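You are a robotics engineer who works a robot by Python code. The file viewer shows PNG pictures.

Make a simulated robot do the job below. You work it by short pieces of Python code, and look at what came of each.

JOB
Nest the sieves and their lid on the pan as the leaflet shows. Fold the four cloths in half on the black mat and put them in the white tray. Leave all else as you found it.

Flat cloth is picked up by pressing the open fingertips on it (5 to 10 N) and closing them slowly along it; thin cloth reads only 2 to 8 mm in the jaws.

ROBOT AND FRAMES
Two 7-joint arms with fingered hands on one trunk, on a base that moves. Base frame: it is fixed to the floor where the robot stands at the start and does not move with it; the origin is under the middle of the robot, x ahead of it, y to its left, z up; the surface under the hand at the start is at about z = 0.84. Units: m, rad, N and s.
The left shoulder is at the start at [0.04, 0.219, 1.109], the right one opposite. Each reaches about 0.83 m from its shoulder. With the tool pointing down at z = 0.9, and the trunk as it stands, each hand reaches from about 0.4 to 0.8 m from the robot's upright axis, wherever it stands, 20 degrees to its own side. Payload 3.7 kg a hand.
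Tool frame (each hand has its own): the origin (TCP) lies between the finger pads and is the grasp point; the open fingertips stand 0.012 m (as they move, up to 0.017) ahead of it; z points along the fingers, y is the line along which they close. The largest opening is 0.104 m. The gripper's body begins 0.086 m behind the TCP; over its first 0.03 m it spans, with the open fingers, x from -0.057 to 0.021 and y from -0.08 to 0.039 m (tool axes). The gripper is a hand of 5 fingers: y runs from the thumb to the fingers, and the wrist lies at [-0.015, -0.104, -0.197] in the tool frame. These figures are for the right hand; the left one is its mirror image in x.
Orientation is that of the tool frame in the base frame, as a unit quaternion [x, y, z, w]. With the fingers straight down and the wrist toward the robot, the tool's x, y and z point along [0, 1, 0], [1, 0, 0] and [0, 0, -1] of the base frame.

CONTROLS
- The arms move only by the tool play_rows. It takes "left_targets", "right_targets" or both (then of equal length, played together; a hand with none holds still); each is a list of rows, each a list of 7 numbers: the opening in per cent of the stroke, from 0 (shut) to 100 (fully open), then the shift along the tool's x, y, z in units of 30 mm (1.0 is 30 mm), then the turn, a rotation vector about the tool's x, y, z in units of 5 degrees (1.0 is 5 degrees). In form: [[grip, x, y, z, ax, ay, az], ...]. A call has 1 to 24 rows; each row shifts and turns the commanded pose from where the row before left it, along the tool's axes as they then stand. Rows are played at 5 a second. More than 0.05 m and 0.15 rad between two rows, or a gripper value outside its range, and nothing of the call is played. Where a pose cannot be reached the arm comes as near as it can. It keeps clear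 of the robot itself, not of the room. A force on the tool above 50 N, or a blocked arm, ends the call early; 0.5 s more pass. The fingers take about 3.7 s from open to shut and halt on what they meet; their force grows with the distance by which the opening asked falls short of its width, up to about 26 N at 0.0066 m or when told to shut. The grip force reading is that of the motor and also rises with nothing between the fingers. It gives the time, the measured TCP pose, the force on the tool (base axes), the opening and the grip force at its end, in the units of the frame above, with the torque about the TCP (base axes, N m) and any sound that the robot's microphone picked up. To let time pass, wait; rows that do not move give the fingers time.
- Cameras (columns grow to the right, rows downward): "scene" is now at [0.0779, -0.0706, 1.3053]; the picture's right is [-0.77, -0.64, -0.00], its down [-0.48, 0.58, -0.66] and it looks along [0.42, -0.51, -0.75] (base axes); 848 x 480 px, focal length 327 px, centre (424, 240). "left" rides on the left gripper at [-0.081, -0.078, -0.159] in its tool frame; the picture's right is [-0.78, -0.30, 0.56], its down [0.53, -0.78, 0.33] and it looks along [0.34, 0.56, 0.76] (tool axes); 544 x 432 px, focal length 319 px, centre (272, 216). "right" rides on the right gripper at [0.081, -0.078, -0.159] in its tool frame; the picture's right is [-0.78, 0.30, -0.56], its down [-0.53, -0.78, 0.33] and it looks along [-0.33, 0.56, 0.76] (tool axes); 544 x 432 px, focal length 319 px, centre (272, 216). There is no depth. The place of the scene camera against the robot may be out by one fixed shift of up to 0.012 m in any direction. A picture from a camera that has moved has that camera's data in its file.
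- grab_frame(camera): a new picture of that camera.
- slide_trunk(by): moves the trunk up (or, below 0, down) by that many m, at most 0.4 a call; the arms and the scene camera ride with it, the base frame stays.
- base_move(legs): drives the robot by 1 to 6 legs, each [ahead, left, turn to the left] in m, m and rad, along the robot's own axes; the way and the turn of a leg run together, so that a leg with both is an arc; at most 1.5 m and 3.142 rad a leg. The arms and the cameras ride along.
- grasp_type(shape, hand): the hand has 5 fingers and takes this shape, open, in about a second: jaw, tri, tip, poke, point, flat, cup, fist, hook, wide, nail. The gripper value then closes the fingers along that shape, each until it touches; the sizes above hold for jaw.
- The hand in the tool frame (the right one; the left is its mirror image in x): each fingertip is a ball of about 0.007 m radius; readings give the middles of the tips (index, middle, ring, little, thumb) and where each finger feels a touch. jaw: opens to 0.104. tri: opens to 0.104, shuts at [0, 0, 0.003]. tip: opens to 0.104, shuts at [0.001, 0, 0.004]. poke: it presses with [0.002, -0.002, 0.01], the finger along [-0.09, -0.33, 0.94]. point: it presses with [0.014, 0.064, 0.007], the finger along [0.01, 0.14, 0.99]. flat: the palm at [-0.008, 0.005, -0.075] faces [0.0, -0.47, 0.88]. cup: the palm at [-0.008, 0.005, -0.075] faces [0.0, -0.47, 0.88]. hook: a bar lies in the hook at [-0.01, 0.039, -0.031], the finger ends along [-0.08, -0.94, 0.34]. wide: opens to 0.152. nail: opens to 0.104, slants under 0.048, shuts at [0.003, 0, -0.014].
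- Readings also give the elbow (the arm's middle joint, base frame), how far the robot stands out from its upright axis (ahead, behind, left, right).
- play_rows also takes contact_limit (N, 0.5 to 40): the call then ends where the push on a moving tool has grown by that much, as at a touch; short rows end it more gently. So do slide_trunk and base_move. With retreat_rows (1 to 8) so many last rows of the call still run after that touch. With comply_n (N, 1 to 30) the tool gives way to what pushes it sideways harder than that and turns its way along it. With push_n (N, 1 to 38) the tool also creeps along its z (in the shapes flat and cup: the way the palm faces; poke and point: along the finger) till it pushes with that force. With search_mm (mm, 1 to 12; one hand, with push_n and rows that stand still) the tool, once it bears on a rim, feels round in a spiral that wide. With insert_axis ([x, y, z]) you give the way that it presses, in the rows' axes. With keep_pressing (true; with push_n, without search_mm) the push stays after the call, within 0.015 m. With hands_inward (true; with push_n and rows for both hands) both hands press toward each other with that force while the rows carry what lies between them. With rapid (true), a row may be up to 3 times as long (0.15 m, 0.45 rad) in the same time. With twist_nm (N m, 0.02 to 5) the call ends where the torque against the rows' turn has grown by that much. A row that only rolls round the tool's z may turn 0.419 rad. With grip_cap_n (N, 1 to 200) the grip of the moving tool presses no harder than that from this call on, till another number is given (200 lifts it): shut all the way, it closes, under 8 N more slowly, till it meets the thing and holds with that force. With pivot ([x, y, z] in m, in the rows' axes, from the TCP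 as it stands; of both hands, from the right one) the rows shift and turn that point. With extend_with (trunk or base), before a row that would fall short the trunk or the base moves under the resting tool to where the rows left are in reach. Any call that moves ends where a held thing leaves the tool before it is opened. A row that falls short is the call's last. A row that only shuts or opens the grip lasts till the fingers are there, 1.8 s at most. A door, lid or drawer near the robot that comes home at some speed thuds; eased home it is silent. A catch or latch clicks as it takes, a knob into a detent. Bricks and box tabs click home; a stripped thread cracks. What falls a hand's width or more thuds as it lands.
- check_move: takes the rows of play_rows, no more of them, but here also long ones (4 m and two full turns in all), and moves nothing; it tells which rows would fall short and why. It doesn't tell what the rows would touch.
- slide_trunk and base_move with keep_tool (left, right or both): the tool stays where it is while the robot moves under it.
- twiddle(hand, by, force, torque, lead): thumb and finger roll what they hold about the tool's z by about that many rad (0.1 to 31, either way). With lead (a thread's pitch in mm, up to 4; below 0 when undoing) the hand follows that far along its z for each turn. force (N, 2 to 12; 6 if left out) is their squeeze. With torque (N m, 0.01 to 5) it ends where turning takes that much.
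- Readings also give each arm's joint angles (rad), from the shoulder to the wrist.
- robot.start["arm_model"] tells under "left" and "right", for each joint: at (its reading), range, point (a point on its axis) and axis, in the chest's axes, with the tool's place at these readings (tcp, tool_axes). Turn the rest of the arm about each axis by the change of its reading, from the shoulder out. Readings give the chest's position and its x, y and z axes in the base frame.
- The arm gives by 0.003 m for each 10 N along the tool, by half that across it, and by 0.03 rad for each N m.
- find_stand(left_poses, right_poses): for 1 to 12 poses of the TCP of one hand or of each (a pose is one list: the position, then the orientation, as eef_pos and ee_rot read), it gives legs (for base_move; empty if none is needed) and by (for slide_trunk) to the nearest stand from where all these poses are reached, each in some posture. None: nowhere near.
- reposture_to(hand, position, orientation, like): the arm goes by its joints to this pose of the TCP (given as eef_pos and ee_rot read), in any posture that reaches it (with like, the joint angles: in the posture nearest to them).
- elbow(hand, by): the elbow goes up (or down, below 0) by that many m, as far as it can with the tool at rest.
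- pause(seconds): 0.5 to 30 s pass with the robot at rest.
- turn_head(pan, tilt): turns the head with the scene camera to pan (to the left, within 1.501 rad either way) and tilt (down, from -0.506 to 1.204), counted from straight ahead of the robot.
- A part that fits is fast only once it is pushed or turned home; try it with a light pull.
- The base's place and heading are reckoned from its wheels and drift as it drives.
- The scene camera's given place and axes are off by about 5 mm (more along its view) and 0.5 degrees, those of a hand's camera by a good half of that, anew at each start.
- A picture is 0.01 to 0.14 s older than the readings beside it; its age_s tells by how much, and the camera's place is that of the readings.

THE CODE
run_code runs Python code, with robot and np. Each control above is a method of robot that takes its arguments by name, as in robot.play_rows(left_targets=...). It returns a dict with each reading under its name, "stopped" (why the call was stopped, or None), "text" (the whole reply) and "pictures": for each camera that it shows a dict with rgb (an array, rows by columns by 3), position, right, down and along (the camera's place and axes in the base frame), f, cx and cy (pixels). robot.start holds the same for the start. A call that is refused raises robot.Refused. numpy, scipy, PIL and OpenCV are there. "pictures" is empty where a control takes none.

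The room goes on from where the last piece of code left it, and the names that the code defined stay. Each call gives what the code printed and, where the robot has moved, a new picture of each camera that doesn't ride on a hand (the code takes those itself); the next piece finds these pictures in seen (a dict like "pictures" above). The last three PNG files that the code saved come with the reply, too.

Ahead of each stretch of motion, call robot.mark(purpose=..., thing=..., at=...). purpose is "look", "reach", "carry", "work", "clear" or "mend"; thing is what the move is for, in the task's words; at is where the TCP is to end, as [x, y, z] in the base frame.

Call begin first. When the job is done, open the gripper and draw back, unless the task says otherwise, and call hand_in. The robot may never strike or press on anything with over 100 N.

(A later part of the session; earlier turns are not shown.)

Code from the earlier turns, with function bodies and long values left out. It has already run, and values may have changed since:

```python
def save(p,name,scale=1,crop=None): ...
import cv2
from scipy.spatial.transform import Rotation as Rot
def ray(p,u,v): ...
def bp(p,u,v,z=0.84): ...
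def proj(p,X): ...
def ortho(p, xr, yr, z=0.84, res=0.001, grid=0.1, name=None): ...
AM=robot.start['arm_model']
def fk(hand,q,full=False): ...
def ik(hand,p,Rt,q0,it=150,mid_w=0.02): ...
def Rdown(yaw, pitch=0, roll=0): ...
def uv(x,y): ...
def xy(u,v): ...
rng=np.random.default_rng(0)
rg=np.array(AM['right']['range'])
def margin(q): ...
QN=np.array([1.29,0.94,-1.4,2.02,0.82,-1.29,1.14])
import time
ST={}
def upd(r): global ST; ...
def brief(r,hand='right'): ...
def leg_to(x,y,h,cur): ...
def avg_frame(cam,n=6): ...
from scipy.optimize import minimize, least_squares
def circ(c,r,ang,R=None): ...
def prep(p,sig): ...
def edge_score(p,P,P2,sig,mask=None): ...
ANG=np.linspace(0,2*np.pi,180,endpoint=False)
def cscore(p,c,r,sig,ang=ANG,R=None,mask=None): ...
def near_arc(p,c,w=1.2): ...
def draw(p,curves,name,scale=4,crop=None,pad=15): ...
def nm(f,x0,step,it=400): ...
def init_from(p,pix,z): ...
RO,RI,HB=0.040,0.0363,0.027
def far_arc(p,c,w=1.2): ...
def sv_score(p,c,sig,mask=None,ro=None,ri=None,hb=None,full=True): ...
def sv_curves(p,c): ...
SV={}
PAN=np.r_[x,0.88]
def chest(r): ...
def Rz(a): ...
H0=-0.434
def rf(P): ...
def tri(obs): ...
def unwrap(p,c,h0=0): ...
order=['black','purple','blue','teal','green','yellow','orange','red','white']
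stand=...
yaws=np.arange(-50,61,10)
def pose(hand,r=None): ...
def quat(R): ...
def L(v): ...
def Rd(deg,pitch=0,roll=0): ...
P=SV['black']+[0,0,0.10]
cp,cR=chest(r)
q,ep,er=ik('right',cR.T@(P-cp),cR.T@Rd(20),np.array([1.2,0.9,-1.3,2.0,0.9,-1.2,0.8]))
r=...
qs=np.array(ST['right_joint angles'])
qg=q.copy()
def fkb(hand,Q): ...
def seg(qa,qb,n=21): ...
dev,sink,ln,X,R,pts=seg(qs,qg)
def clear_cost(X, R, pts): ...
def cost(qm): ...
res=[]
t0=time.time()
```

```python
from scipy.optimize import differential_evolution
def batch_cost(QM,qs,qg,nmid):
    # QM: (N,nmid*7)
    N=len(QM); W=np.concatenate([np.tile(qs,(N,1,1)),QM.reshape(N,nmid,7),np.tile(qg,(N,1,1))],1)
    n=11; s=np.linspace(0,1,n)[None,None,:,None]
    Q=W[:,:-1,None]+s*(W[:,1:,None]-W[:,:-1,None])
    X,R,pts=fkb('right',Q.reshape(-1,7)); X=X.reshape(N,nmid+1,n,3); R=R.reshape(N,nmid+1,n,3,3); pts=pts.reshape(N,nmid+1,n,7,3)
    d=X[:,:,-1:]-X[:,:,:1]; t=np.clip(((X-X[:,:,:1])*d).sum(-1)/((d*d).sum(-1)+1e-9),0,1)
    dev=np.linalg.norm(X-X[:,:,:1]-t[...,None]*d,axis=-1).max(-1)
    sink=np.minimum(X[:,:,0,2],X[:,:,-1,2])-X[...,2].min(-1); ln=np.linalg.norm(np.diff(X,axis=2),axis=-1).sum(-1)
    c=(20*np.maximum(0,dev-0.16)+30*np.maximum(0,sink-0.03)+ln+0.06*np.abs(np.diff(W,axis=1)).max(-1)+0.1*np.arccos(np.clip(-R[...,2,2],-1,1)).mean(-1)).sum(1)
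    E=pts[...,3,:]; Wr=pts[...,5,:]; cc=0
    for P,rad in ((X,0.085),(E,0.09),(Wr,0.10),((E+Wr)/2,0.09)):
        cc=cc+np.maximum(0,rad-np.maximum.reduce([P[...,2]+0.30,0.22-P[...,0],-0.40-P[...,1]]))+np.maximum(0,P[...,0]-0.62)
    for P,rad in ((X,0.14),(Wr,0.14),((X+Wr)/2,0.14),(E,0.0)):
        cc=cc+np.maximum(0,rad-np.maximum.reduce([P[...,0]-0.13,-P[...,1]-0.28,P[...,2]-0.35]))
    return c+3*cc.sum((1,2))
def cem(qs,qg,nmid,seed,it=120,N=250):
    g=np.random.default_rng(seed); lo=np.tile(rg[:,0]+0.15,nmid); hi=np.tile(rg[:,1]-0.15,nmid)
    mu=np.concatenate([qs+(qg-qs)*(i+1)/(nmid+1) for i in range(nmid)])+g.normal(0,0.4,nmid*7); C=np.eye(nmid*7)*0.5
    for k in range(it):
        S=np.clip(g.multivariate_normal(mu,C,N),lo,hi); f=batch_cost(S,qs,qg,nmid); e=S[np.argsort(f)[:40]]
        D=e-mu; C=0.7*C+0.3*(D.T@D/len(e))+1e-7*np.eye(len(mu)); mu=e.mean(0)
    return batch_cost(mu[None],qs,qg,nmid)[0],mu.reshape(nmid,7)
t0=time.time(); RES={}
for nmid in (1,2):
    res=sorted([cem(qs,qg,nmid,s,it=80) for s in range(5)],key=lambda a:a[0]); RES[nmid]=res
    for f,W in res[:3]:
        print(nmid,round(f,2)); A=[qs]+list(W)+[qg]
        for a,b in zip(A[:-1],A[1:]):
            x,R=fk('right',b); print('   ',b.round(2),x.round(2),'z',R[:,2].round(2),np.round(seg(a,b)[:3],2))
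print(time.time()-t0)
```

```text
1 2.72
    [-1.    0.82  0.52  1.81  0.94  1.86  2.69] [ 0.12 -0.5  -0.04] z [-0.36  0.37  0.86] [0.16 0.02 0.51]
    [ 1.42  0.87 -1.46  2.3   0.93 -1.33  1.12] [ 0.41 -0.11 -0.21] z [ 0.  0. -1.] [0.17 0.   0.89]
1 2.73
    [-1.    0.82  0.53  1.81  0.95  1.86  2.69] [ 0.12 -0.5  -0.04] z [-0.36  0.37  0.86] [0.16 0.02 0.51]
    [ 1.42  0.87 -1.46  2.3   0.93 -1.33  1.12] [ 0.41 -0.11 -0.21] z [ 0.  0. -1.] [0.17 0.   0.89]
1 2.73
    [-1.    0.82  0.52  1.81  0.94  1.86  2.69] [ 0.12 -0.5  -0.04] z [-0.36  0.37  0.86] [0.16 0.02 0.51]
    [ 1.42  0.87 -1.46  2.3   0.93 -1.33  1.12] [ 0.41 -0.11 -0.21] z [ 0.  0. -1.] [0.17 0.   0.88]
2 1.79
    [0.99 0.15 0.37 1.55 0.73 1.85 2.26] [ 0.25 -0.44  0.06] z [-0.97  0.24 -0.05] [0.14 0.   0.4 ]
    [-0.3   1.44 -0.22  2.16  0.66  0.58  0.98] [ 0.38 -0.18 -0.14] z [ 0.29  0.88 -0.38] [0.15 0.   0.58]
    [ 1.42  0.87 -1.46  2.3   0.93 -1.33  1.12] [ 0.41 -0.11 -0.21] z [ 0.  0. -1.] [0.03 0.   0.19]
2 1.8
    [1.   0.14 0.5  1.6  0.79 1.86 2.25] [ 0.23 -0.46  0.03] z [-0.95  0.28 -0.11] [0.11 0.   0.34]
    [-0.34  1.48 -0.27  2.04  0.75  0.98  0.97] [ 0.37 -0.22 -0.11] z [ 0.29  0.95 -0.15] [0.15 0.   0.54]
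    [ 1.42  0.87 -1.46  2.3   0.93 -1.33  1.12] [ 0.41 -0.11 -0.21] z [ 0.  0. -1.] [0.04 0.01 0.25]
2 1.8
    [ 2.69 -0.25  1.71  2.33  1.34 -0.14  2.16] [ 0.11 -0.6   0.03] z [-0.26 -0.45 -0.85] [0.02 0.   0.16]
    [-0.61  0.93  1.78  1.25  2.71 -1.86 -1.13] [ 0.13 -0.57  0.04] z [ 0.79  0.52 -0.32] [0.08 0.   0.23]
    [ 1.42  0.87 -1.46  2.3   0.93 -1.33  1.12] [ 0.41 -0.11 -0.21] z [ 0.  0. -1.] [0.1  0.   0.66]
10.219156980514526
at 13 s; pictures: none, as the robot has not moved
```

```python
res=sorted([cem(qs,qg,2,s,it=100) for s in range(10,26)]+RES[2],key=lambda a:a[0])
for f,W in res[:6]:
    print(round(f,2)); A=[qs]+list(W)+[qg]
    for a,b in zip(A[:-1],A[1:]):
        x,R=fk('right',b); dev,sink,ln,X,RR,pts=seg(a,b)
        print('   ',b.round(2),x.round(2),'z',R[:,2].round(2),np.round([dev,sink,ln],2),'elbow min z',pts[:,3,2].min().round(2),'wrist min z',pts[:,5,2].min().round(2),'min y',X[:,1].min().round(2))
```

```text
1.78
    [ 1.31 -0.01  0.47  1.93  1.06  1.86  1.94] [ 0.21 -0.44  0.04] z [-0.81  0.01 -0.58] [0.09 0.   0.29] elbow min z -0.06 wrist min z 0.09 min y -0.57
    [-0.4   1.69 -0.42  1.69  0.91  1.86  2.3 ] [ 0.3  -0.39 -0.02] z [-0.33  0.73  0.59] [0.05 0.   0.27] elbow min z -0.19 wrist min z -0.19 min y -0.46
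    [ 1.42  0.87 -1.46  2.3   0.93 -1.33  1.12] [ 0.41 -0.11 -0.21] z [ 0.  0. -1.] [0.09 0.01 0.49] elbow min z -0.09 wrist min z -0.2 min y -0.39
1.78
    [ 1.3  -0.01  0.47  1.93  1.06  1.86  1.95] [ 0.21 -0.44  0.04] z [-0.81  0.01 -0.59] [0.09 0.   0.29] elbow min z -0.07 wrist min z 0.09 min y -0.57
    [-0.4   1.69 -0.42  1.68  0.91  1.86  2.3 ] [ 0.29 -0.39 -0.02] z [-0.33  0.74  0.59] [0.05 0.   0.27] elbow min z -0.19 wrist min z -0.19 min y -0.46
    [ 1.42  0.87 -1.46  2.3   0.93 -1.33  1.12] [ 0.41 -0.11 -0.21] z [ 0.  0. -1.] [0.09 0.01 0.49] elbow min z -0.09 wrist min z -0.2 min y -0.39
1.78
    [ 1.31 -0.01  0.47  1.92  1.06  1.86  1.94] [ 0.21 -0.44  0.04] z [-0.81  0.01 -0.58] [0.09 0.   0.29] elbow min z -0.06 wrist min z 0.09 min y -0.57
    [-0.4   1.69 -0.42  1.68  0.91  1.86  2.32] [ 0.29 -0.39 -0.02] z [-0.33  0.73  0.59] [0.05 0.   0.27] elbow min z -0.19 wrist min z -0.19 min y -0.46
    [ 1.42  0.87 -1.46  2.3   0.93 -1.33  1.12] [ 0.41 -0.11 -0.21] z [ 0.  0. -1.] [0.09 0.01 0.49] elbow min z -0.09 wrist min z -0.2 min y -0.39
1.78
    [ 1.3  -0.01  0.48  1.92  1.05  1.86  1.94] [ 0.21 -0.44  0.04] z [-0.82  0.02 -0.58] [0.09 0.   0.29] elbow min z -0.07 wrist min z 0.09 min y -0.57
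    [-0.4   1.69 -0.42  1.68  0.91  1.86  2.32] [ 0.3  -0.39 -0.03] z [-0.33  0.74  0.59] [0.05 0.   0.27] elbow min z -0.19 wrist min z -0.19 min y -0.46
    [ 1.42  0.87 -1.46  2.3   0.93 -1.33  1.12] [ 0.41 -0.11 -0.21] z [ 0.  0. -1.] [0.09 0.01 0.49] elbow min z -0.09 wrist min z -0.2 min y -0.39
1.78
    [1.3  0.   0.47 1.93 1.08 1.86 1.95] [ 0.21 -0.45  0.04] z [-0.81 -0.   -0.59] [0.09 0.   0.29] elbow min z -0.07 wrist min z 0.09 min y -0.57
    [-0.4   1.69 -0.42  1.69  0.91  1.86  2.3 ] [ 0.29 -0.39 -0.02] z [-0.33  0.74  0.59] [0.06 0.   0.27] elbow min z -0.19 wrist min z -0.19 min y -0.47
    [ 1.42  0.87 -1.46  2.3   0.93 -1.33  1.12] [ 0.41 -0.11 -0.21] z [ 0.  0. -1.] [0.09 0.01 0.49] elbow min z -0.09 wrist min z -0.2 min y -0.39
1.79
    [1.23 0.03 0.38 1.9  1.07 1.86 2.01] [ 0.21 -0.44  0.05] z [-0.84 -0.04 -0.54] [0.1  0.   0.32] elbow min z -0.09 wrist min z 0.09 min y -0.57
    [-0.38  1.64 -0.39  1.68  0.91  1.78  1.64] [ 0.31 -0.37 -0.05] z [-0.08  0.94  0.32] [0.06 0.   0.29] elbow min z -0.19 wrist min z -0.19 min y -0.46
    [ 1.42  0.87 -1.46  2.3   0.93 -1.33  1.12] [ 0.41 -0.11 -0.21] z [ 0.  0. -1.] [0.09 0.01 0.46] elbow min z -0.1 wrist min z -0.2 min y -0.37
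at 13 s; pictures: none, as the robot has not moved
```

```python
for f,W in [res[0],res[5],RES[2][0],RES[2][2]]:
    print(round(f,2)); A=[qs]+list(W)+[qg]
    for a,b in zip(A[:-1],A[1:]):
        dev,sink,ln,X,RR,pts=seg(a,b)
        cam=X+RR@np.array([0.081,-0.078,-0.159]); w=pts[:,5]; e=pts[:,3]
        print('   ',b.round(2),'cam low',cam[cam[:,2].argmin()].round(2),'wrist low',w[w[:,2].argmin()].round(2),'elbow low',e[e[:,2].argmin()].round(2),'tool low',X[X[:,2].argmin()].round(2),'miny',min(X[:,1].min(),cam[:,1].min(),w[:,1].min()).round(2))
```

```text
1.78
    [ 1.31 -0.01  0.47  1.93  1.06  1.86  1.94] cam low [ 0.08 -0.49  0.05] wrist low [ 0.05 -0.58  0.09] elbow low [ 0.35 -0.22 -0.06] tool low [ 0.16 -0.57 -0.11] miny -0.58
    [-0.4   1.69 -0.42  1.69  0.91  1.86  2.3 ] cam low [ 0.26 -0.56 -0.09] wrist low [ 0.27 -0.53 -0.19] elbow low [ 0.2  -0.42 -0.19] tool low [ 0.3  -0.39 -0.02] miny -0.57
    [ 1.42  0.87 -1.46  2.3   0.93 -1.33  1.12] cam low [ 0.27 -0.51 -0.09] wrist low [ 0.28 -0.48 -0.2 ] elbow low [ 0.15 -0.5  -0.09] tool low [ 0.43 -0.08 -0.21] miny -0.57
1.79
    [1.23 0.03 0.38 1.9  1.07 1.86 2.01] cam low [ 0.08 -0.49  0.05] wrist low [ 0.05 -0.58  0.09] elbow low [ 0.34 -0.23 -0.09] tool low [ 0.16 -0.57 -0.11] miny -0.58
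    [-0.38  1.64 -0.39  1.68  0.91  1.78  1.64] cam low [ 0.23 -0.52 -0.11] wrist low [ 0.27 -0.53 -0.19] elbow low [ 0.19 -0.42 -0.19] tool low [ 0.31 -0.37 -0.05] miny -0.53
    [ 1.42  0.87 -1.46  2.3   0.93 -1.33  1.12] cam low [ 0.21 -0.52 -0.11] wrist low [ 0.28 -0.49 -0.2 ] elbow low [ 0.14 -0.5  -0.1 ] tool low [ 0.43 -0.08 -0.21] miny -0.53
1.79
    [0.99 0.15 0.37 1.55 0.73 1.85 2.26] cam low [ 0.43 -0.41 -0.02] wrist low [ 0.47 -0.38  0.07] elbow low [ 0.31 -0.27 -0.15] tool low [ 0.16 -0.57 -0.11] miny -0.58
    [-0.3   1.44 -0.22  2.16  0.66  0.58  0.98] cam low [ 0.23 -0.3  -0.1 ] wrist low [ 0.27 -0.38 -0.15] elbow low [ 0.19 -0.4  -0.21] tool low [ 0.38 -0.18 -0.14] miny -0.44
    [ 1.42  0.87 -1.46  2.3   0.93 -1.33  1.12] cam low [ 0.23 -0.3  -0.1 ] wrist low [ 0.27 -0.38 -0.15] elbow low [ 0.13 -0.5  -0.11] tool low [ 0.42 -0.09 -0.21] miny -0.38
1.8
    [ 2.69 -0.25  1.71  2.33  1.34 -0.14  2.16] cam low [ 0.08 -0.49  0.05] wrist low [ 0.05 -0.58  0.09] elbow low [ 0.2  -0.37  0.23] tool low [ 0.16 -0.57 -0.11] miny -0.61
    [-0.61  0.93  1.78  1.25  2.71 -1.86 -1.13] cam low [ 0.1  -0.6  -0.11] wrist low [ 0.08 -0.63 -0.14] elbow low [ 0.09 -0.42 -0.24] tool low [ 0.1  -0.62  0.03] miny -0.73
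    [ 1.42  0.87 -1.46  2.3   0.93 -1.33  1.12] cam low [ 0.31 -0.06 -0.05] wrist low [ 0.21 -0.65 -0.03] elbow low [ 0.07 -0.48 -0.18] tool low [ 0.41 -0.11 -0.21] miny -0.73
at 13 s; pictures: none, as the robot has not moved
```

```python
W=RES[2][2][1]
robot.mark(purpose='reach',thing='black sieve',at=L(P))
def repost(qm):
    x,R=fk('right',qm); cp,cR=chest(ST)
    return upd(robot.reposture_to(hand='right',position=L(cp+cR@x),orientation=quat(cR@R),like=L(qm)))
try:
    try:
        r=repost(W[1]); print('direct')
    except robot.Refused as e:
        print('first',e); r=repost(W[0]); print(r['right_joint angles'],r['stopped']); r=repost(W[1])
    brief(r); print(r['right_joint angles'])
    if not r['stopped']:
        r=upd(robot.reposture_to(hand='right',position=L(P),orientation=quat(Rd(20)),like=L(qg))); print(r['text'])
except robot.Refused as e: print('refused',e)
R1=avg_frame('right',4); save(R1,'r.png',2)
```

```text
first it found no way there; nothing moved
[1.707, -0.005, 0.977, 2.34, 1.785, 0.951, 2.126] None
refused it found no way there; nothing moved
at 16 s; pictures: scene, r.png
```

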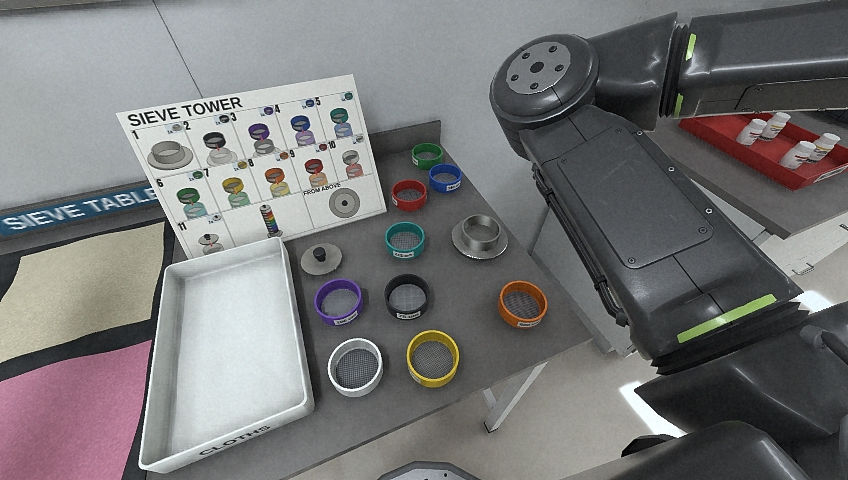

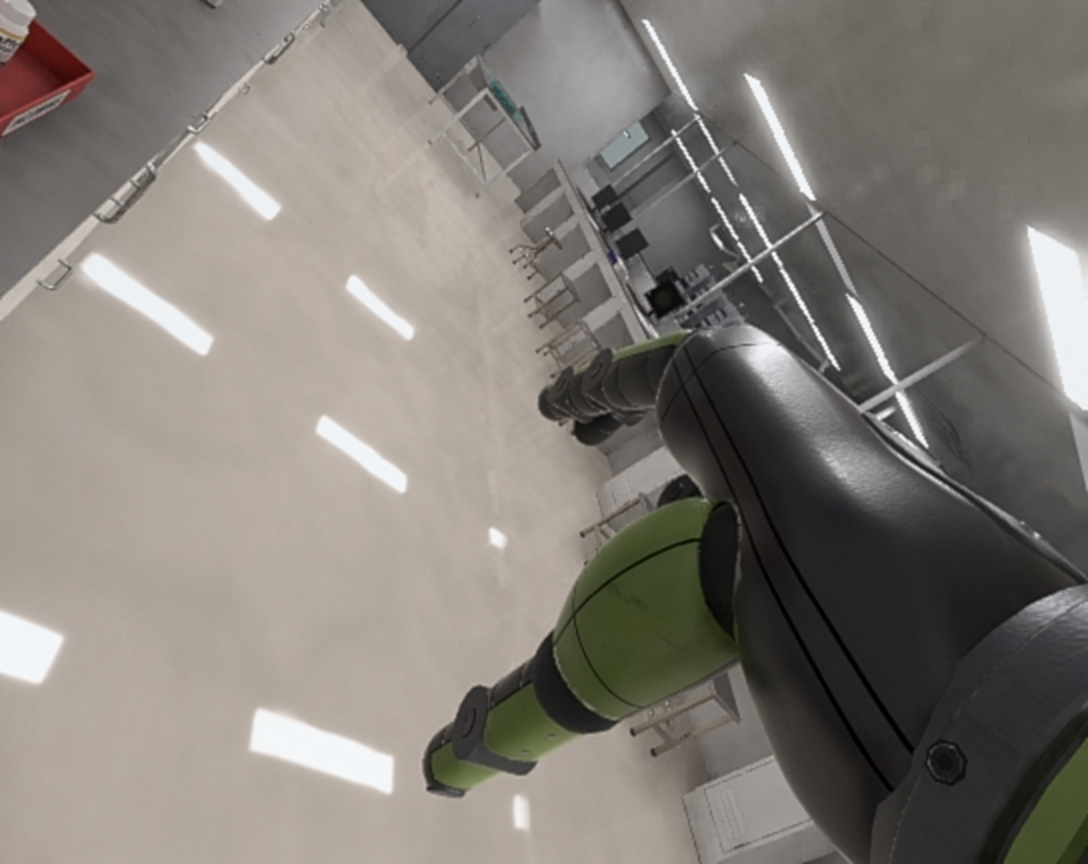

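```python
r=upd(robot.grab_frame(camera='scene')); print(r.keys())
r=upd(robot.pause(seconds=0.5)) if 'right_joint angles' not in r else r
qs=np.array(r['right_joint angles']); print(qs,fk('right',qs)[0], fk('right',qs,True)[2][3])
x,R=fk('right',W[0]); print('my ik from W0',ik('right',x,R,W[0],it=300)[0].round(2))
print('direct',np.round(seg(qs,qg)[:3],2))
for nmid in (1,2):
    res=sorted([cem(qs,qg,nmid,s,it=80) for s in range(6)],key=lambda a:a[0]); RES[nmid]=res
    for f,Wn in res[:4]:
        print(nmid,round(f,2)); A=[qs]+list(Wn)+[qg]
        for a,b in zip(A[:-1],A[1:]):
            x,R=fk('right',b); print('   ',b.round(2),x.round(2),'z',R[:,2].round(2),np.round(seg(a,b)[:3],2), 'relaxed',ik('right',x,R,b,it=200)[0].round(2))
```

```text
dict_keys(['stopped', 'text', 'taken', 'pictures'])
[ 1.707 -0.005  0.979  2.34   1.785  0.951  2.126] [ 0.10860532 -0.60245882  0.03268793] [ 0.35170663 -0.23187216  0.05551845]
my ik from W0 [ 2.67 -0.25  1.7   2.33  1.31 -0.12  2.21]
direct [0.57 0.   1.58]
1 1.69
    [-0.55  1.01  1.58  1.34  2.71 -1.52 -0.34] [ 0.2  -0.56  0.1 ] z [ 0.51  0.84 -0.18] [0.16 0.   0.42] relaxed [ 0.1   1.    1.5   1.34  2.28 -1.74 -0.05]
    [ 1.42  0.87 -1.46  2.3   0.93 -1.33  1.12] [ 0.41 -0.11 -0.21] z [ 0.  0. -1.] [0.09 0.   0.64] relaxed [ 1.42  0.87 -1.46  2.3   0.93 -1.33  1.12]
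1 1.69
    [-0.55  1.01  1.58  1.34  2.71 -1.52 -0.34] [ 0.2  -0.56  0.1 ] z [ 0.51  0.84 -0.18] [0.16 0.   0.42] relaxed [ 0.1   1.    1.5   1.34  2.28 -1.74 -0.04]
    [ 1.42  0.87 -1.46  2.3   0.93 -1.33  1.12] [ 0.41 -0.11 -0.21] z [ 0.  0. -1.] [0.09 0.   0.64] relaxed [ 1.42  0.87 -1.46  2.3   0.93 -1.33  1.12]
1 1.69
    [-1.    1.04  1.73  1.4   2.71 -1.62 -0.58] [ 0.21 -0.53  0.05] z [ 0.41  0.72 -0.55] [0.16 0.   0.46] relaxed [-0.27  1.07  1.55  1.4   2.32 -1.85 -0.26]
    [ 1.42  0.87 -1.46  2.3   0.93 -1.33  1.12] [ 0.41 -0.11 -0.21] z [ 0.  0. -1.] [0.09 0.   0.58] relaxed [ 1.42  0.87 -1.46  2.3   0.93 -1.33  1.12]
1 1.69
    [-1.    1.04  1.74  1.4   2.71 -1.62 -0.58] [ 0.21 -0.53  0.05] z [ 0.41  0.72 -0.55] [0.16 0.   0.46] relaxed [-0.27  1.07  1.55  1.4   2.32 -1.85 -0.26]
    [ 1.42  0.87 -1.46  2.3   0.93 -1.33  1.12] [ 0.41 -0.11 -0.21] z [ 0.  0. -1.] [0.09 0.   0.58] relaxed [ 1.42  0.87 -1.46  2.3   0.93 -1.33  1.12]
2 1.54
    [0.43 0.69 0.28 1.5  0.52 1.86 2.85] [ 0.22 -0.45  0.05] z [-0.87  0.47  0.12] [0.06 0.   0.24] relaxed [0.38 0.84 0.13 1.5  0.63 1.95 2.7 ]
    [ 0.04  1.36 -0.35  2.35  0.14  0.06  1.05] [ 0.4  -0.14 -0.14] z [ 0.49  0.59 -0.63] [0.16 0.   0.55] relaxed [ 0.05  1.36 -0.37  2.35  0.27  0.06  0.92]
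    [ 1.42  0.87 -1.46  2.3   0.93 -1.33  1.12] [ 0.41 -0.11 -0.21] z [ 0.  0. -1.] [0.05 0.   0.15] relaxed [ 1.42  0.87 -1.46  2.3   0.93 -1.33  1.12]
2 1.54
    [0.43 0.69 0.28 1.5  0.52 1.86 2.84] [ 0.22 -0.45  0.05] z [-0.88  0.47  0.12] [0.06 0.   0.24] relaxed [0.39 0.84 0.13 1.5  0.64 1.95 2.7 ]
    [ 0.04  1.35 -0.35  2.35  0.14  0.06  1.06] [ 0.4  -0.14 -0.14] z [ 0.49  0.6  -0.63] [0.16 0.   0.55] relaxed [ 0.05  1.36 -0.37  2.35  0.27  0.06  0.92]
    [ 1.42  0.87 -1.46  2.3   0.93 -1.33  1.12] [ 0.41 -0.11 -0.21] z [ 0.  0. -1.] [0.05 0.   0.15] relaxed [ 1.42  0.87 -1.46  2.3   0.93 -1.33  1.12]
2 1.54
    [0.31 0.75 0.22 1.48 0.41 1.86 2.85] [ 0.24 -0.43  0.03] z [-0.82  0.53  0.2 ] [0.08 0.   0.29] relaxed [0.28 0.95 0.01 1.48 0.57 1.96 2.64]
    [ 0.14  1.33 -0.46  2.36  0.02 -0.04  0.95] [ 0.41 -0.15 -0.15] z [ 0.6   0.48 -0.64] [0.14 0.   0.5 ] relaxed [ 0.13  1.33 -0.45  2.36  0.08 -0.04  0.89]
    [ 1.42  0.87 -1.46  2.3   0.93 -1.33  1.12] [ 0.41 -0.11 -0.21] z [ 0.  0. -1.] [0.05 0.   0.14] relaxed [ 1.42  0.87 -1.46  2.3   0.93 -1.33  1.12]
2 1.6
    [ 1.39 -0.25  1.56  2.14  2.22 -0.83  0.91] [ 0.13 -0.53  0.1 ] z [-0.85  0.03  0.53] [0.06 0.   0.18] relaxed [ 1.73 -0.21  1.84  2.14  1.94 -1.14  1.12]
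    [-0.05  1.19  1.06  1.55  2.71 -1.86 -0.53] [ 0.23 -0.42  0.07] z [ 0.09  0.75 -0.66] [0.07 0.   0.23] relaxed [ 0.24  1.11  0.95  1.55  2.61 -1.92 -0.39]
    [ 1.42  0.87 -1.46  2.3   0.93 -1.33  1.12] [ 0.41 -0.11 -0.21] z [ 0.  0. -1.] [0.05 0.   0.47] relaxed [ 1.42  0.87 -1.46  2.3   0.93 -1.33  1.12]
at 16 s; pictures: scene
```

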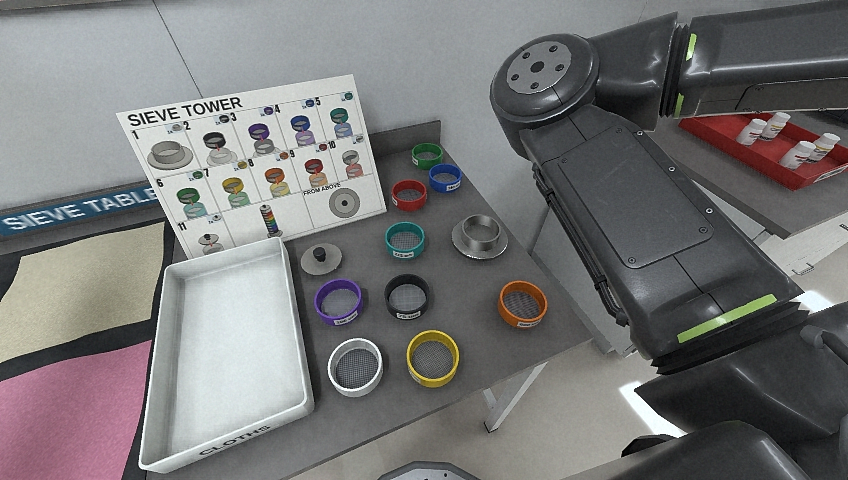

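```python
def cem2(qs,qg,nmid,seed,lo,hi,it=80,N=250):
    g=np.random.default_rng(seed); lo=np.tile(lo,nmid); hi=np.tile(hi,nmid)
    mu=np.concatenate([qs+(qg-qs)*(i+1)/(nmid+1) for i in range(nmid)])+g.normal(0,0.4,nmid*7); C=np.eye(nmid*7)*0.5
    for k in range(it):
        S=np.clip(g.multivariate_normal(mu,C,N),lo,hi); f=batch_cost(S,qs,qg,nmid); e=S[np.argsort(f)[:40]]
        D=e-mu; C=0.7*C+0.3*(D.T@D/len(e))+1e-7*np.eye(len(mu)); mu=e.mean(0)
    return batch_cost(mu[None],qs,qg,nmid)[0],mu.reshape(nmid,7)
lo=np.array([-0.5,0.3,-2.2,0.5,-2.4,-1.45,-2.5]); hi=np.array([2.4,2.0,2.2,2.3,2.4,1.45,2.5])
for nmid in (1,2):
    res=sorted([cem2(qs,qg,nmid,s,lo,hi) for s in range(6)],key=lambda a:a[0]); RES[nmid]=res
    for f,Wn in res[::2]:
        print(nmid,round(f,2)); A=[qs]+list(Wn)+[qg]
        for a,b in zip(A[:-1],A[1:]):
            x,R=fk('right',b); dev,sink,ln,X,RR,pts=seg(a,b); print('   ',b.round(2),x.round(2),'z',R[:,2].round(2),np.round([dev,sink,ln],2),'low',pts[:,3,2].min().round(2),pts[:,5,2].min().round(2), 'relaxed',ik('right',x,R,b,it=200)[0].round(2))
```

```text
1 1.72
    [-0.38  1.12  0.07  1.92  0.76  1.45  2.25] [ 0.29 -0.35  0.02] z [-0.36  0.62  0.7 ] [0.15 0.   0.53] low -0.21 -0.19 relaxed [-0.39  1.15  0.05  1.92  0.78  1.47  2.23]
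    [ 1.42  0.87 -1.46  2.3   0.93 -1.33  1.12] [ 0.41 -0.11 -0.21] z [ 0.  0. -1.] [0.15 0.   0.59] low -0.16 -0.19 relaxed [ 1.42  0.87 -1.46  2.3   0.93 -1.33  1.12]
1 1.73
    [-0.18  0.97  1.59  1.39  2.4  -1.45 -0.27] [ 0.2  -0.58  0.12] z [ 0.7   0.7  -0.09] [0.16 0.   0.42] low -0.21 -0.02 relaxed [ 0.18  0.97  1.55  1.39  2.15 -1.62 -0.13]
    [ 1.42  0.87 -1.46  2.3   0.93 -1.33  1.12] [ 0.41 -0.11 -0.21] z [ 0.  0. -1.] [0.14 0.   0.72] low -0.17 -0.01 relaxed [ 1.42  0.87 -1.46  2.3   0.93 -1.33  1.12]
1 1.73
    [-0.18  0.97  1.59  1.39  2.4  -1.45 -0.27] [ 0.2  -0.58  0.12] z [ 0.7   0.7  -0.09] [0.16 0.   0.42] low -0.21 -0.02 relaxed [ 0.18  0.97  1.55  1.39  2.15 -1.62 -0.13]
    [ 1.42  0.87 -1.46  2.3   0.93 -1.33  1.12] [ 0.41 -0.11 -0.21] z [ 0.  0. -1.] [0.14 0.   0.72] low -0.17 -0.01 relaxed [ 1.42  0.87 -1.46  2.3   0.93 -1.33  1.12]
2 1.57
    [0.74 0.37 0.26 1.77 0.82 1.45 2.49] [ 0.23 -0.47  0.12] z [-0.98  0.07  0.16] [0.05 0.   0.23] low -0.2 0.03 relaxed [0.71 0.48 0.17 1.77 0.91 1.54 2.41]
    [-0.21  1.51 -0.19  2.28  0.71  0.3   1.35] [ 0.38 -0.16 -0.12] z [ 0.15  0.9  -0.41] [0.16 0.   0.58] low -0.21 -0.1 relaxed [ 0.18  1.55 -0.59  2.28  0.82  0.33  1.25]
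    [ 1.42  0.87 -1.46  2.3   0.93 -1.33  1.12] [ 0.41 -0.11 -0.21] z [ 0.  0. -1.] [0.03 0.   0.17] low -0.1 -0.1 relaxed [ 1.42  0.87 -1.46  2.3   0.93 -1.33  1.12]
2 1.57
    [0.74 0.37 0.26 1.77 0.82 1.45 2.49] [ 0.23 -0.47  0.12] z [-0.98  0.07  0.16] [0.05 0.   0.23] low -0.2 0.03 relaxed [0.72 0.48 0.17 1.77 0.91 1.54 2.41]
    [-0.21  1.51 -0.18  2.27  0.71  0.3   1.35] [ 0.38 -0.16 -0.12] z [ 0.16  0.9  -0.41] [0.16 0.   0.58] low -0.21 -0.1 relaxed [ 0.18  1.55 -0.59  2.27  0.82  0.34  1.24]
    [ 1.42  0.87 -1.46  2.3   0.93 -1.33  1.12] [ 0.41 -0.11 -0.21] z [ 0.  0. -1.] [0.03 0.   0.17] low -0.1 -0.1 relaxed [ 1.42  0.87 -1.46  2.3   0.93 -1.33  1.12]
2 1.57
    [0.74 0.37 0.26 1.77 0.82 1.45 2.49] [ 0.23 -0.47  0.12] z [-0.98  0.07  0.16] [0.05 0.   0.23] low -0.2 0.03 relaxed [0.72 0.48 0.17 1.77 0.92 1.54 2.41]
    [-0.22  1.51 -0.18  2.27  0.7   0.31  1.35] [ 0.38 -0.16 -0.12] z [ 0.15  0.9  -0.41] [0.16 0.   0.58] low -0.21 -0.11 relaxed [ 0.18  1.55 -0.6   2.27  0.82  0.34  1.24]
    [ 1.42  0.87 -1.46  2.3   0.93 -1.33  1.12] [ 0.41 -0.11 -0.21] z [ 0.  0. -1.] [0.03 0.   0.17] low -0.1 -0.11 relaxed [ 1.42  0.87 -1.46  2.3   0.93 -1.33  1.12]
at 16 s; pictures: none, as the robot has not moved
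```

```python
ST=r
def goal(): return upd(robot.reposture_to(hand='right',position=L(P),orientation=quat(Rd(20)),like=L(qg)))
done=False
for qm in ([-0.18,0.97,1.59,1.39,2.4,-1.45,-0.27],[0.18,0.97,1.55,1.39,2.15,-1.45,-0.13],[0.74,0.37,0.26,1.77,0.82,1.45,2.49]):
    try:
        r=repost(np.array(qm)); print('went',qm,'->',r['right_joint angles'],r['stopped']); break
    except robot.Refused as e: print('refused',qm,e)
qs=np.array(ST['right_joint angles']); print('direct now',np.round(seg(qs,qg)[:3],2))
try:
    r=goal(); print(r['text']); done=True
except robot.Refused as e: print('goal refused',e)
R1=avg_frame('right',4); save(R1,'r.png',2)
```

```text
refused [-0.18, 0.97, 1.59, 1.39, 2.4, -1.45, -0.27] it found no way there; nothing moved
refused [0.18, 0.97, 1.55, 1.39, 2.15, -1.45, -0.13] it found no way there; nothing moved
refused [0.74, 0.37, 0.26, 1.77, 0.82, 1.45, 2.49] it found no way there; nothing moved
direct now [0.57 0.   1.58]
clock: 25.2
left_eef_pos: [0.4332, -0.0464, 1.1282]
left_ee_rot: [0.719, 0.695, -0.002, -0.004]
left_contact_force: [0.2, -0.1, 0.0]
left_wrist_torque: [0.02, 0.02, 0.01]
left_opening: 0.1038
left_finger_force: 0.0
left_shape: jaw
left_fingertips: [[-0.0064, 0.0582, 0.003], [0.0111, 0.0587, 0.0039], [0.0288, 0.0599, 0.0004], [0.0429, 0.0566, -0.0192], [0.0, -0.0595, 0.0021]]
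left_joint angles: [1.836, 1.283, -1.438, 1.656, 1.237, -1.482, 0.737]
left_elbow: [0.1319, 0.16, 1.2181]
right_eef_pos: [0.11, -0.5233, 0.9777]
right_ee_rot: [0.735, 0.678, -0.001, -0.001]
right_contact_force: [-0.2, 0.4, -0.1]
right_wrist_torque: [-0.05, -0.03, -0.02]
right_opening: 0.1021
right_finger_force: 0.0
right_shape: tri
right_fingertips: [[0.008, 0.0582, 0.003], [-0.0096, 0.059, 0.0035], [-0.0248, -0.0065, -0.0552], [-0.0363, -0.0085, -0.0605], [-0.0005, -0.0598, 0.002]]
right_joint angles: [1.389, 0.864, -1.41, 2.304, 0.929, -1.358, 1.107]
right_elbow: [-0.174, -0.763, 1.1499]
trunk travel left (down, up): [-0.425, 0.046]
robot x, y, heading: [-0.2193, -0.2496, -0.434]
stands out: [0.57, 0.33, 0.58, 0.51]
chest position: [-0.2157, -0.2481, 1.1863]
chest axes: [[0.9062, -0.4229, -0.0018], [0.4229, 0.9062, -0.001], [0.0021, 0.0002, 1.0]]
head pan, tilt: [-0.349, 0.848]
at 25 s; pictures: scene, r.png
```

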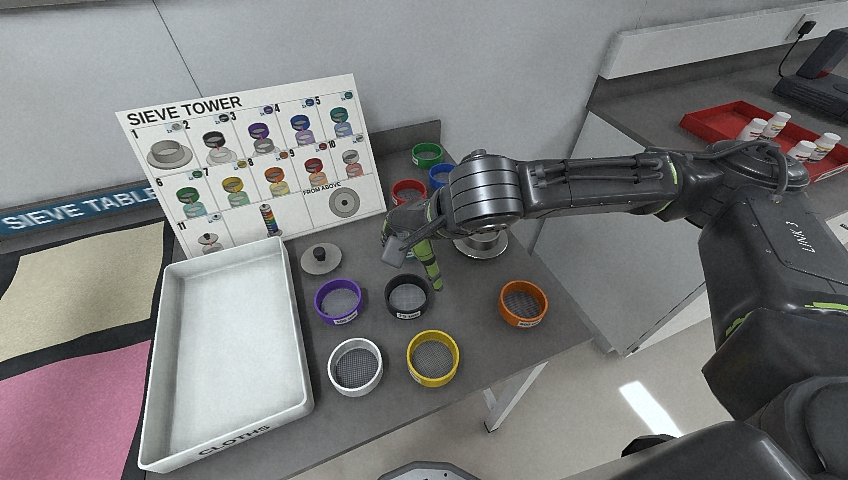

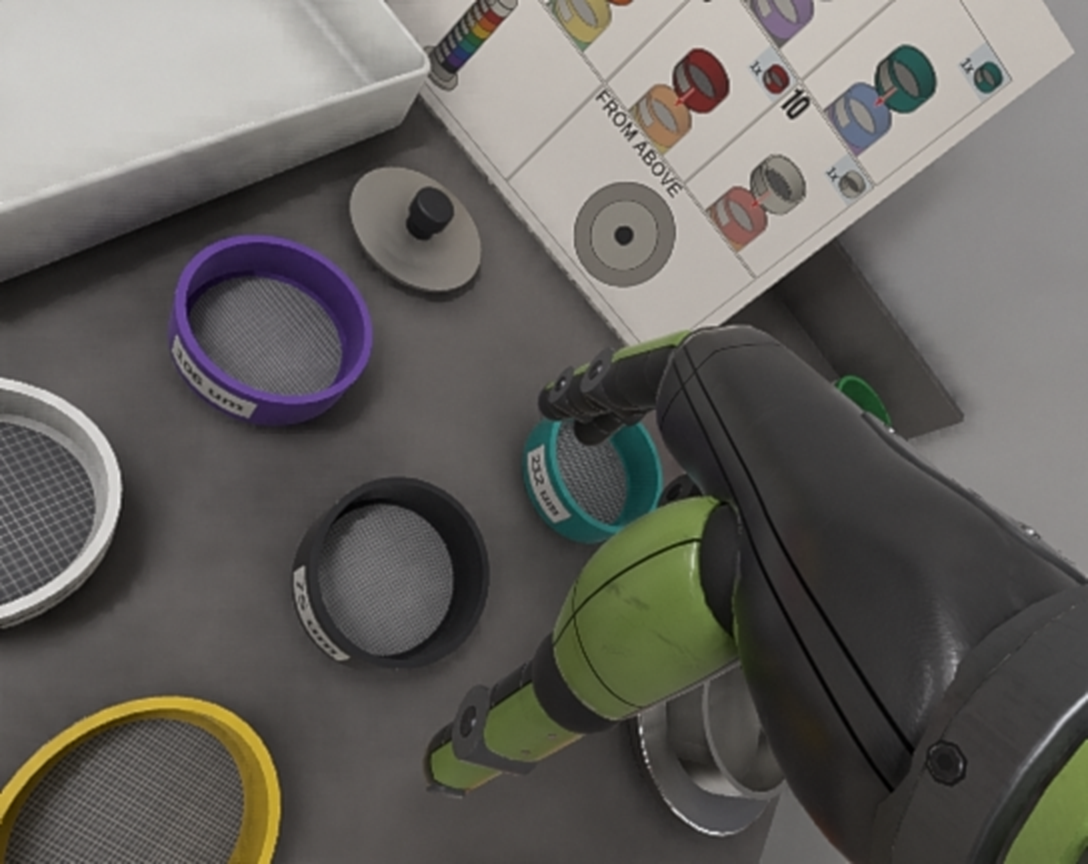

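```python
HANDMASK=np.zeros((432,544),np.float32)
for poly in ([(266,203),(272,185),(300,172),(345,162),(380,160),(440,205),(544,285),(544,432),(420,432),(385,385),(368,335),(320,365),(270,390),(215,402),(208,380),(228,345),(268,320),(282,272),(312,250),(330,240),(326,218),(296,226),(283,218)],):
    cv2.fillPoly(HANDMASK,[np.array(poly,np.int32)],1.0)
HANDMASK=cv2.dilate(HANDMASK,np.ones((5,5)))
def rim_score(p,c,sig,mask=None,ro=None,ri=None,R=None):
    return cscore(p,c,ro or RO,sig,R=R,mask=mask)+cscore(p,c,ri or RI,sig,R=R,mask=mask)
cur=[]
for k in ('black','purple','teal','yellow','white'):
    x=SV[k][:2].copy()
    for sig in (4,2,1.2): x=nm(lambda y:-sv_score(R1,[y[0],y[1],0.878],sig,HANDMASK,hb=0.025),x,0.002)
    x5=nm(lambda y:-sv_score(R1,[y[0],y[1],0.878],0.7,HANDMASK,y[2],y[3],y[4]),np.r_[x,0.0403,0.0366,0.025],0.0005)
    print(k,x.round(4),x5.round(4),'d scene',(x5[:2]-SV[k][:2]).round(4))
    c=np.r_[x5[:2],0.878]; cur+=[circ(c,x5[2],ANG),circ(c,x5[3],ANG),circ(c-[0,0,x5[4]],x5[2],near_arc(R1,c,1.4))]
draw(R1,cur,'a.png',3.3,(0,100,350,432))
save(R1,'b.png',8,(135,228,255,345))
```

```text
black [ 0.1226 -0.5224] [ 0.1214 -0.5205  0.0375  0.0384  0.027 ] d scene [0.0113 0.0028]
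purple [ 0.1954 -0.4275] [ 0.1963 -0.4255  0.0386  0.0385  0.0233] d scene [0.0096 0.0042]
teal [ 0.2233 -0.5827] [ 0.223  -0.5823  0.0394  0.0366  0.0253] d scene [0.0081 0.0345]
yellow [ 0.0107 -0.4685] [ 0.01   -0.4685  0.0406  0.0367  0.0236] d scene [0.0129 0.0057]
white [ 0.083  -0.3792] [ 0.0836 -0.3777  0.0385  0.0378  0.019 ] d scene [0.0096 0.0001]
at 25 s; pictures: a.png, b.png
```

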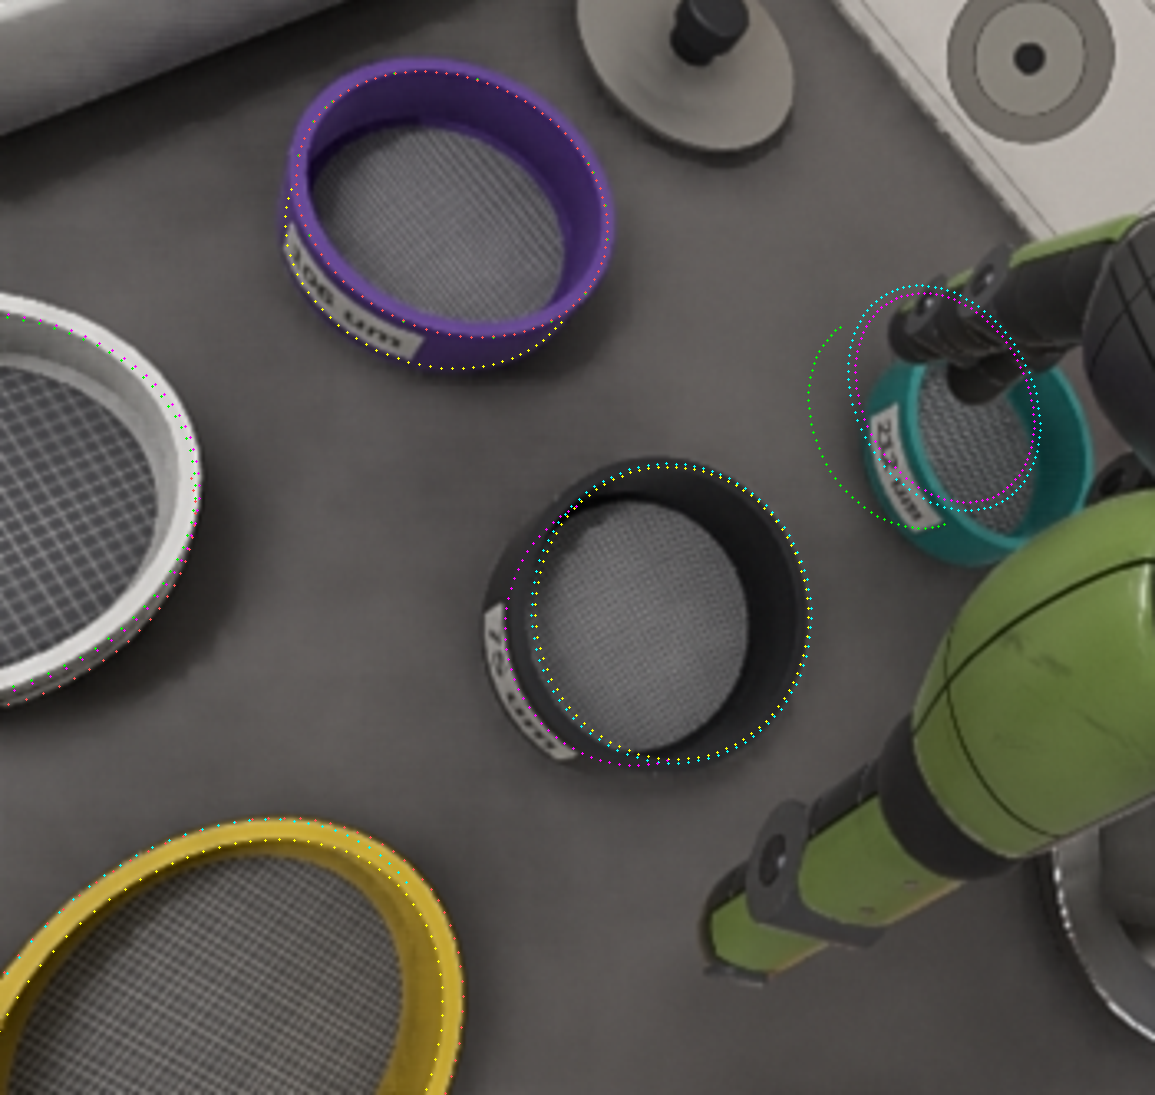

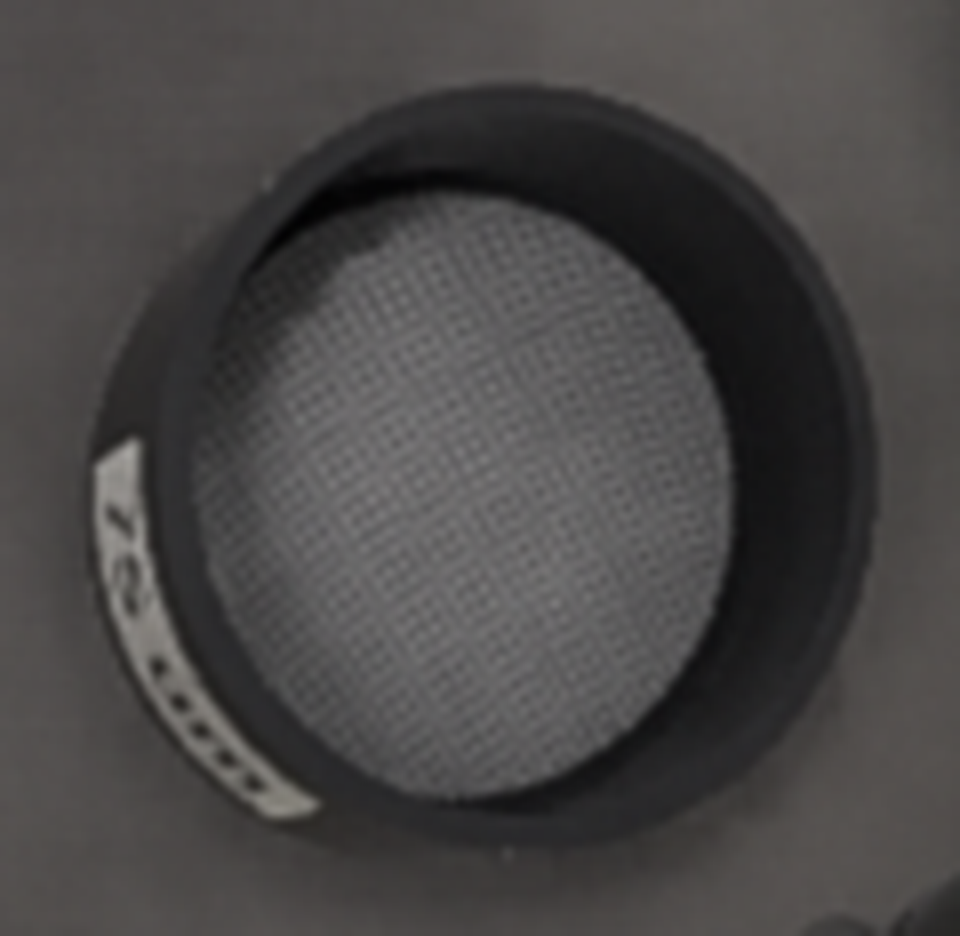

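```python
GEO=dict(ro=0.0405,ri=0.0367,hb=0.025,rm=0.0325,hm=0.025)
def model_pts(p,c,g=None,R=None,parts='oibm'):
    g=g or GEO; out=[]; c=np.asarray(c,float); R=np.eye(3) if R is None else R
    d=R.T@(np.array(p['position'])-c); a0=np.arctan2(d[1],d[0])
    def add(r,dz,ang,w):
        out.append((circ([0,0,dz],r,ang)@R.T,circ([0,0,dz],r,ang+0.01)@R.T,np.full(len(ang),w)))
    if 'o' in parts: add(g['ro'],0,ANG,1)
    if 'i' in parts: add(g['ri'],0,ANG,1)
    if 'b' in parts: add(g['ro'],-g['hb'],a0+np.linspace(-1.1,1.1,60),0.7)
    if 'm' in parts: add(g['rm'],-g['hm'],a0+np.pi+np.linspace(-1.2,1.2,60),0.7)
    return [np.concatenate([o[i] for o in out]) for i in range(3)]
def mscore(p,C,sig,mp,mask=None):
    C=np.atleast_2d(C); A,B,w=mp
    s=edge_score(p,(C[:,None]+A).reshape(-1,3),(C[:,None]+B).reshape(-1,3),sig,mask).reshape(len(C),-1)
    return s@w/180
def fit_sv(p,c0,span=0.016,mask=None,parts='oibm',freez=False,R=None,g=None,step=0.001,sig=1.0):
    c0=np.asarray(c0,float); mp=model_pts(p,c0,g,R,parts); gr=np.arange(-span,span+1e-9,step)
    C=np.stack([a.ravel() for a in np.meshgrid(gr,gr,[0.0])],-1)+c0
    c=C[mscore(p,C,sig,mp,mask).argmax()]; mp=model_pts(p,c,g,R,parts)
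    if freez: c=nm(lambda y:-mscore(p,y,0.7,mp,mask)[0],c,0.0006)
    else: c=np.r_[nm(lambda y:-mscore(p,np.r_[y,c[2]],0.7,mp,mask)[0],c[:2],0.0004),c[2]]
    return c,mscore(p,c,0.7,mp,mask)[0]
def mcurves(p,c,g=None,R=None,parts='oibm'): return [model_pts(p,c,g,R,k)[0]+c for k in parts]
cur=[]; HV={}
for k in ('purple','black','teal','yellow'):
    c,s=fit_sv(R1,SV[k],mask=HANDMASK,parts='oi')
    def f(y):
        g=dict(GEO,ro=y[2],ri=y[3]); return -mscore(R1,[y[0],y[1],0.878],0.7,model_pts(R1,c,g,None,'oi'),HANDMASK)[0]
    y=nm(f,np.r_[c[:2],GEO['ro'],GEO['ri']],0.0003); c=np.r_[y[:2],0.878]; g=dict(GEO,ro=y[2],ri=y[3])
    hbs=np.arange(0.018,0.034,0.0003); hb=hbs[np.argmax([mscore(R1,c,0.7,model_pts(R1,c,dict(g,hb=h),None,'b'),HANDMASK)[0] for h in hbs])]
    best=max((mscore(R1,c,0.7,model_pts(R1,c,dict(g,rm=a,hm=b),None,'m'),HANDMASK)[0],a,b) for a in np.arange(0.029,0.037,0.0004) for b in np.arange(0.018,0.04,0.0005))
    g.update(hb=hb,rm=best[1],hm=best[2]); HV[k]=c
    print(k,c.round(4),(c-SV[k]).round(4),{a:round(b,4) for a,b in g.items()}); cur+=mcurves(R1,c,g)
draw(R1,cur,'a.png',3.3,(0,100,350,432));
```

```text
purple [ 0.1986 -0.4247  0.878 ] [0.0118 0.005  0.    ] {'ro': np.float64(0.0406), 'ri': np.float64(0.0367), 'hb': np.float64(0.0231), 'rm': np.float64(0.0338), 'hm': np.float64(0.0245)}
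black [ 0.1194 -0.5174  0.878 ] [0.0094 0.0059 0.    ] {'ro': np.float64(0.0408), 'ri': np.float64(0.0366), 'hb': np.float64(0.0192), 'rm': np.float64(0.0334), 'hm': np.float64(0.022)}
teal [ 0.2103 -0.5952  0.878 ] [-0.0046  0.0215  0.    ] {'ro': np.float64(0.0286), 'ri': np.float64(0.0252), 'hb': np.float64(0.018), 'rm': np.float64(0.029), 'hm': np.float64(0.039)}
yellow [ 0.0099 -0.4686  0.878 ] [0.0128 0.0057 0.    ] {'ro': np.float64(0.0406), 'ri': np.float64(0.0368), 'hb': np.float64(0.018), 'rm': np.float64(0.0338), 'hm': np.float64(0.0265)}
at 25 s; pictures: a.png
```

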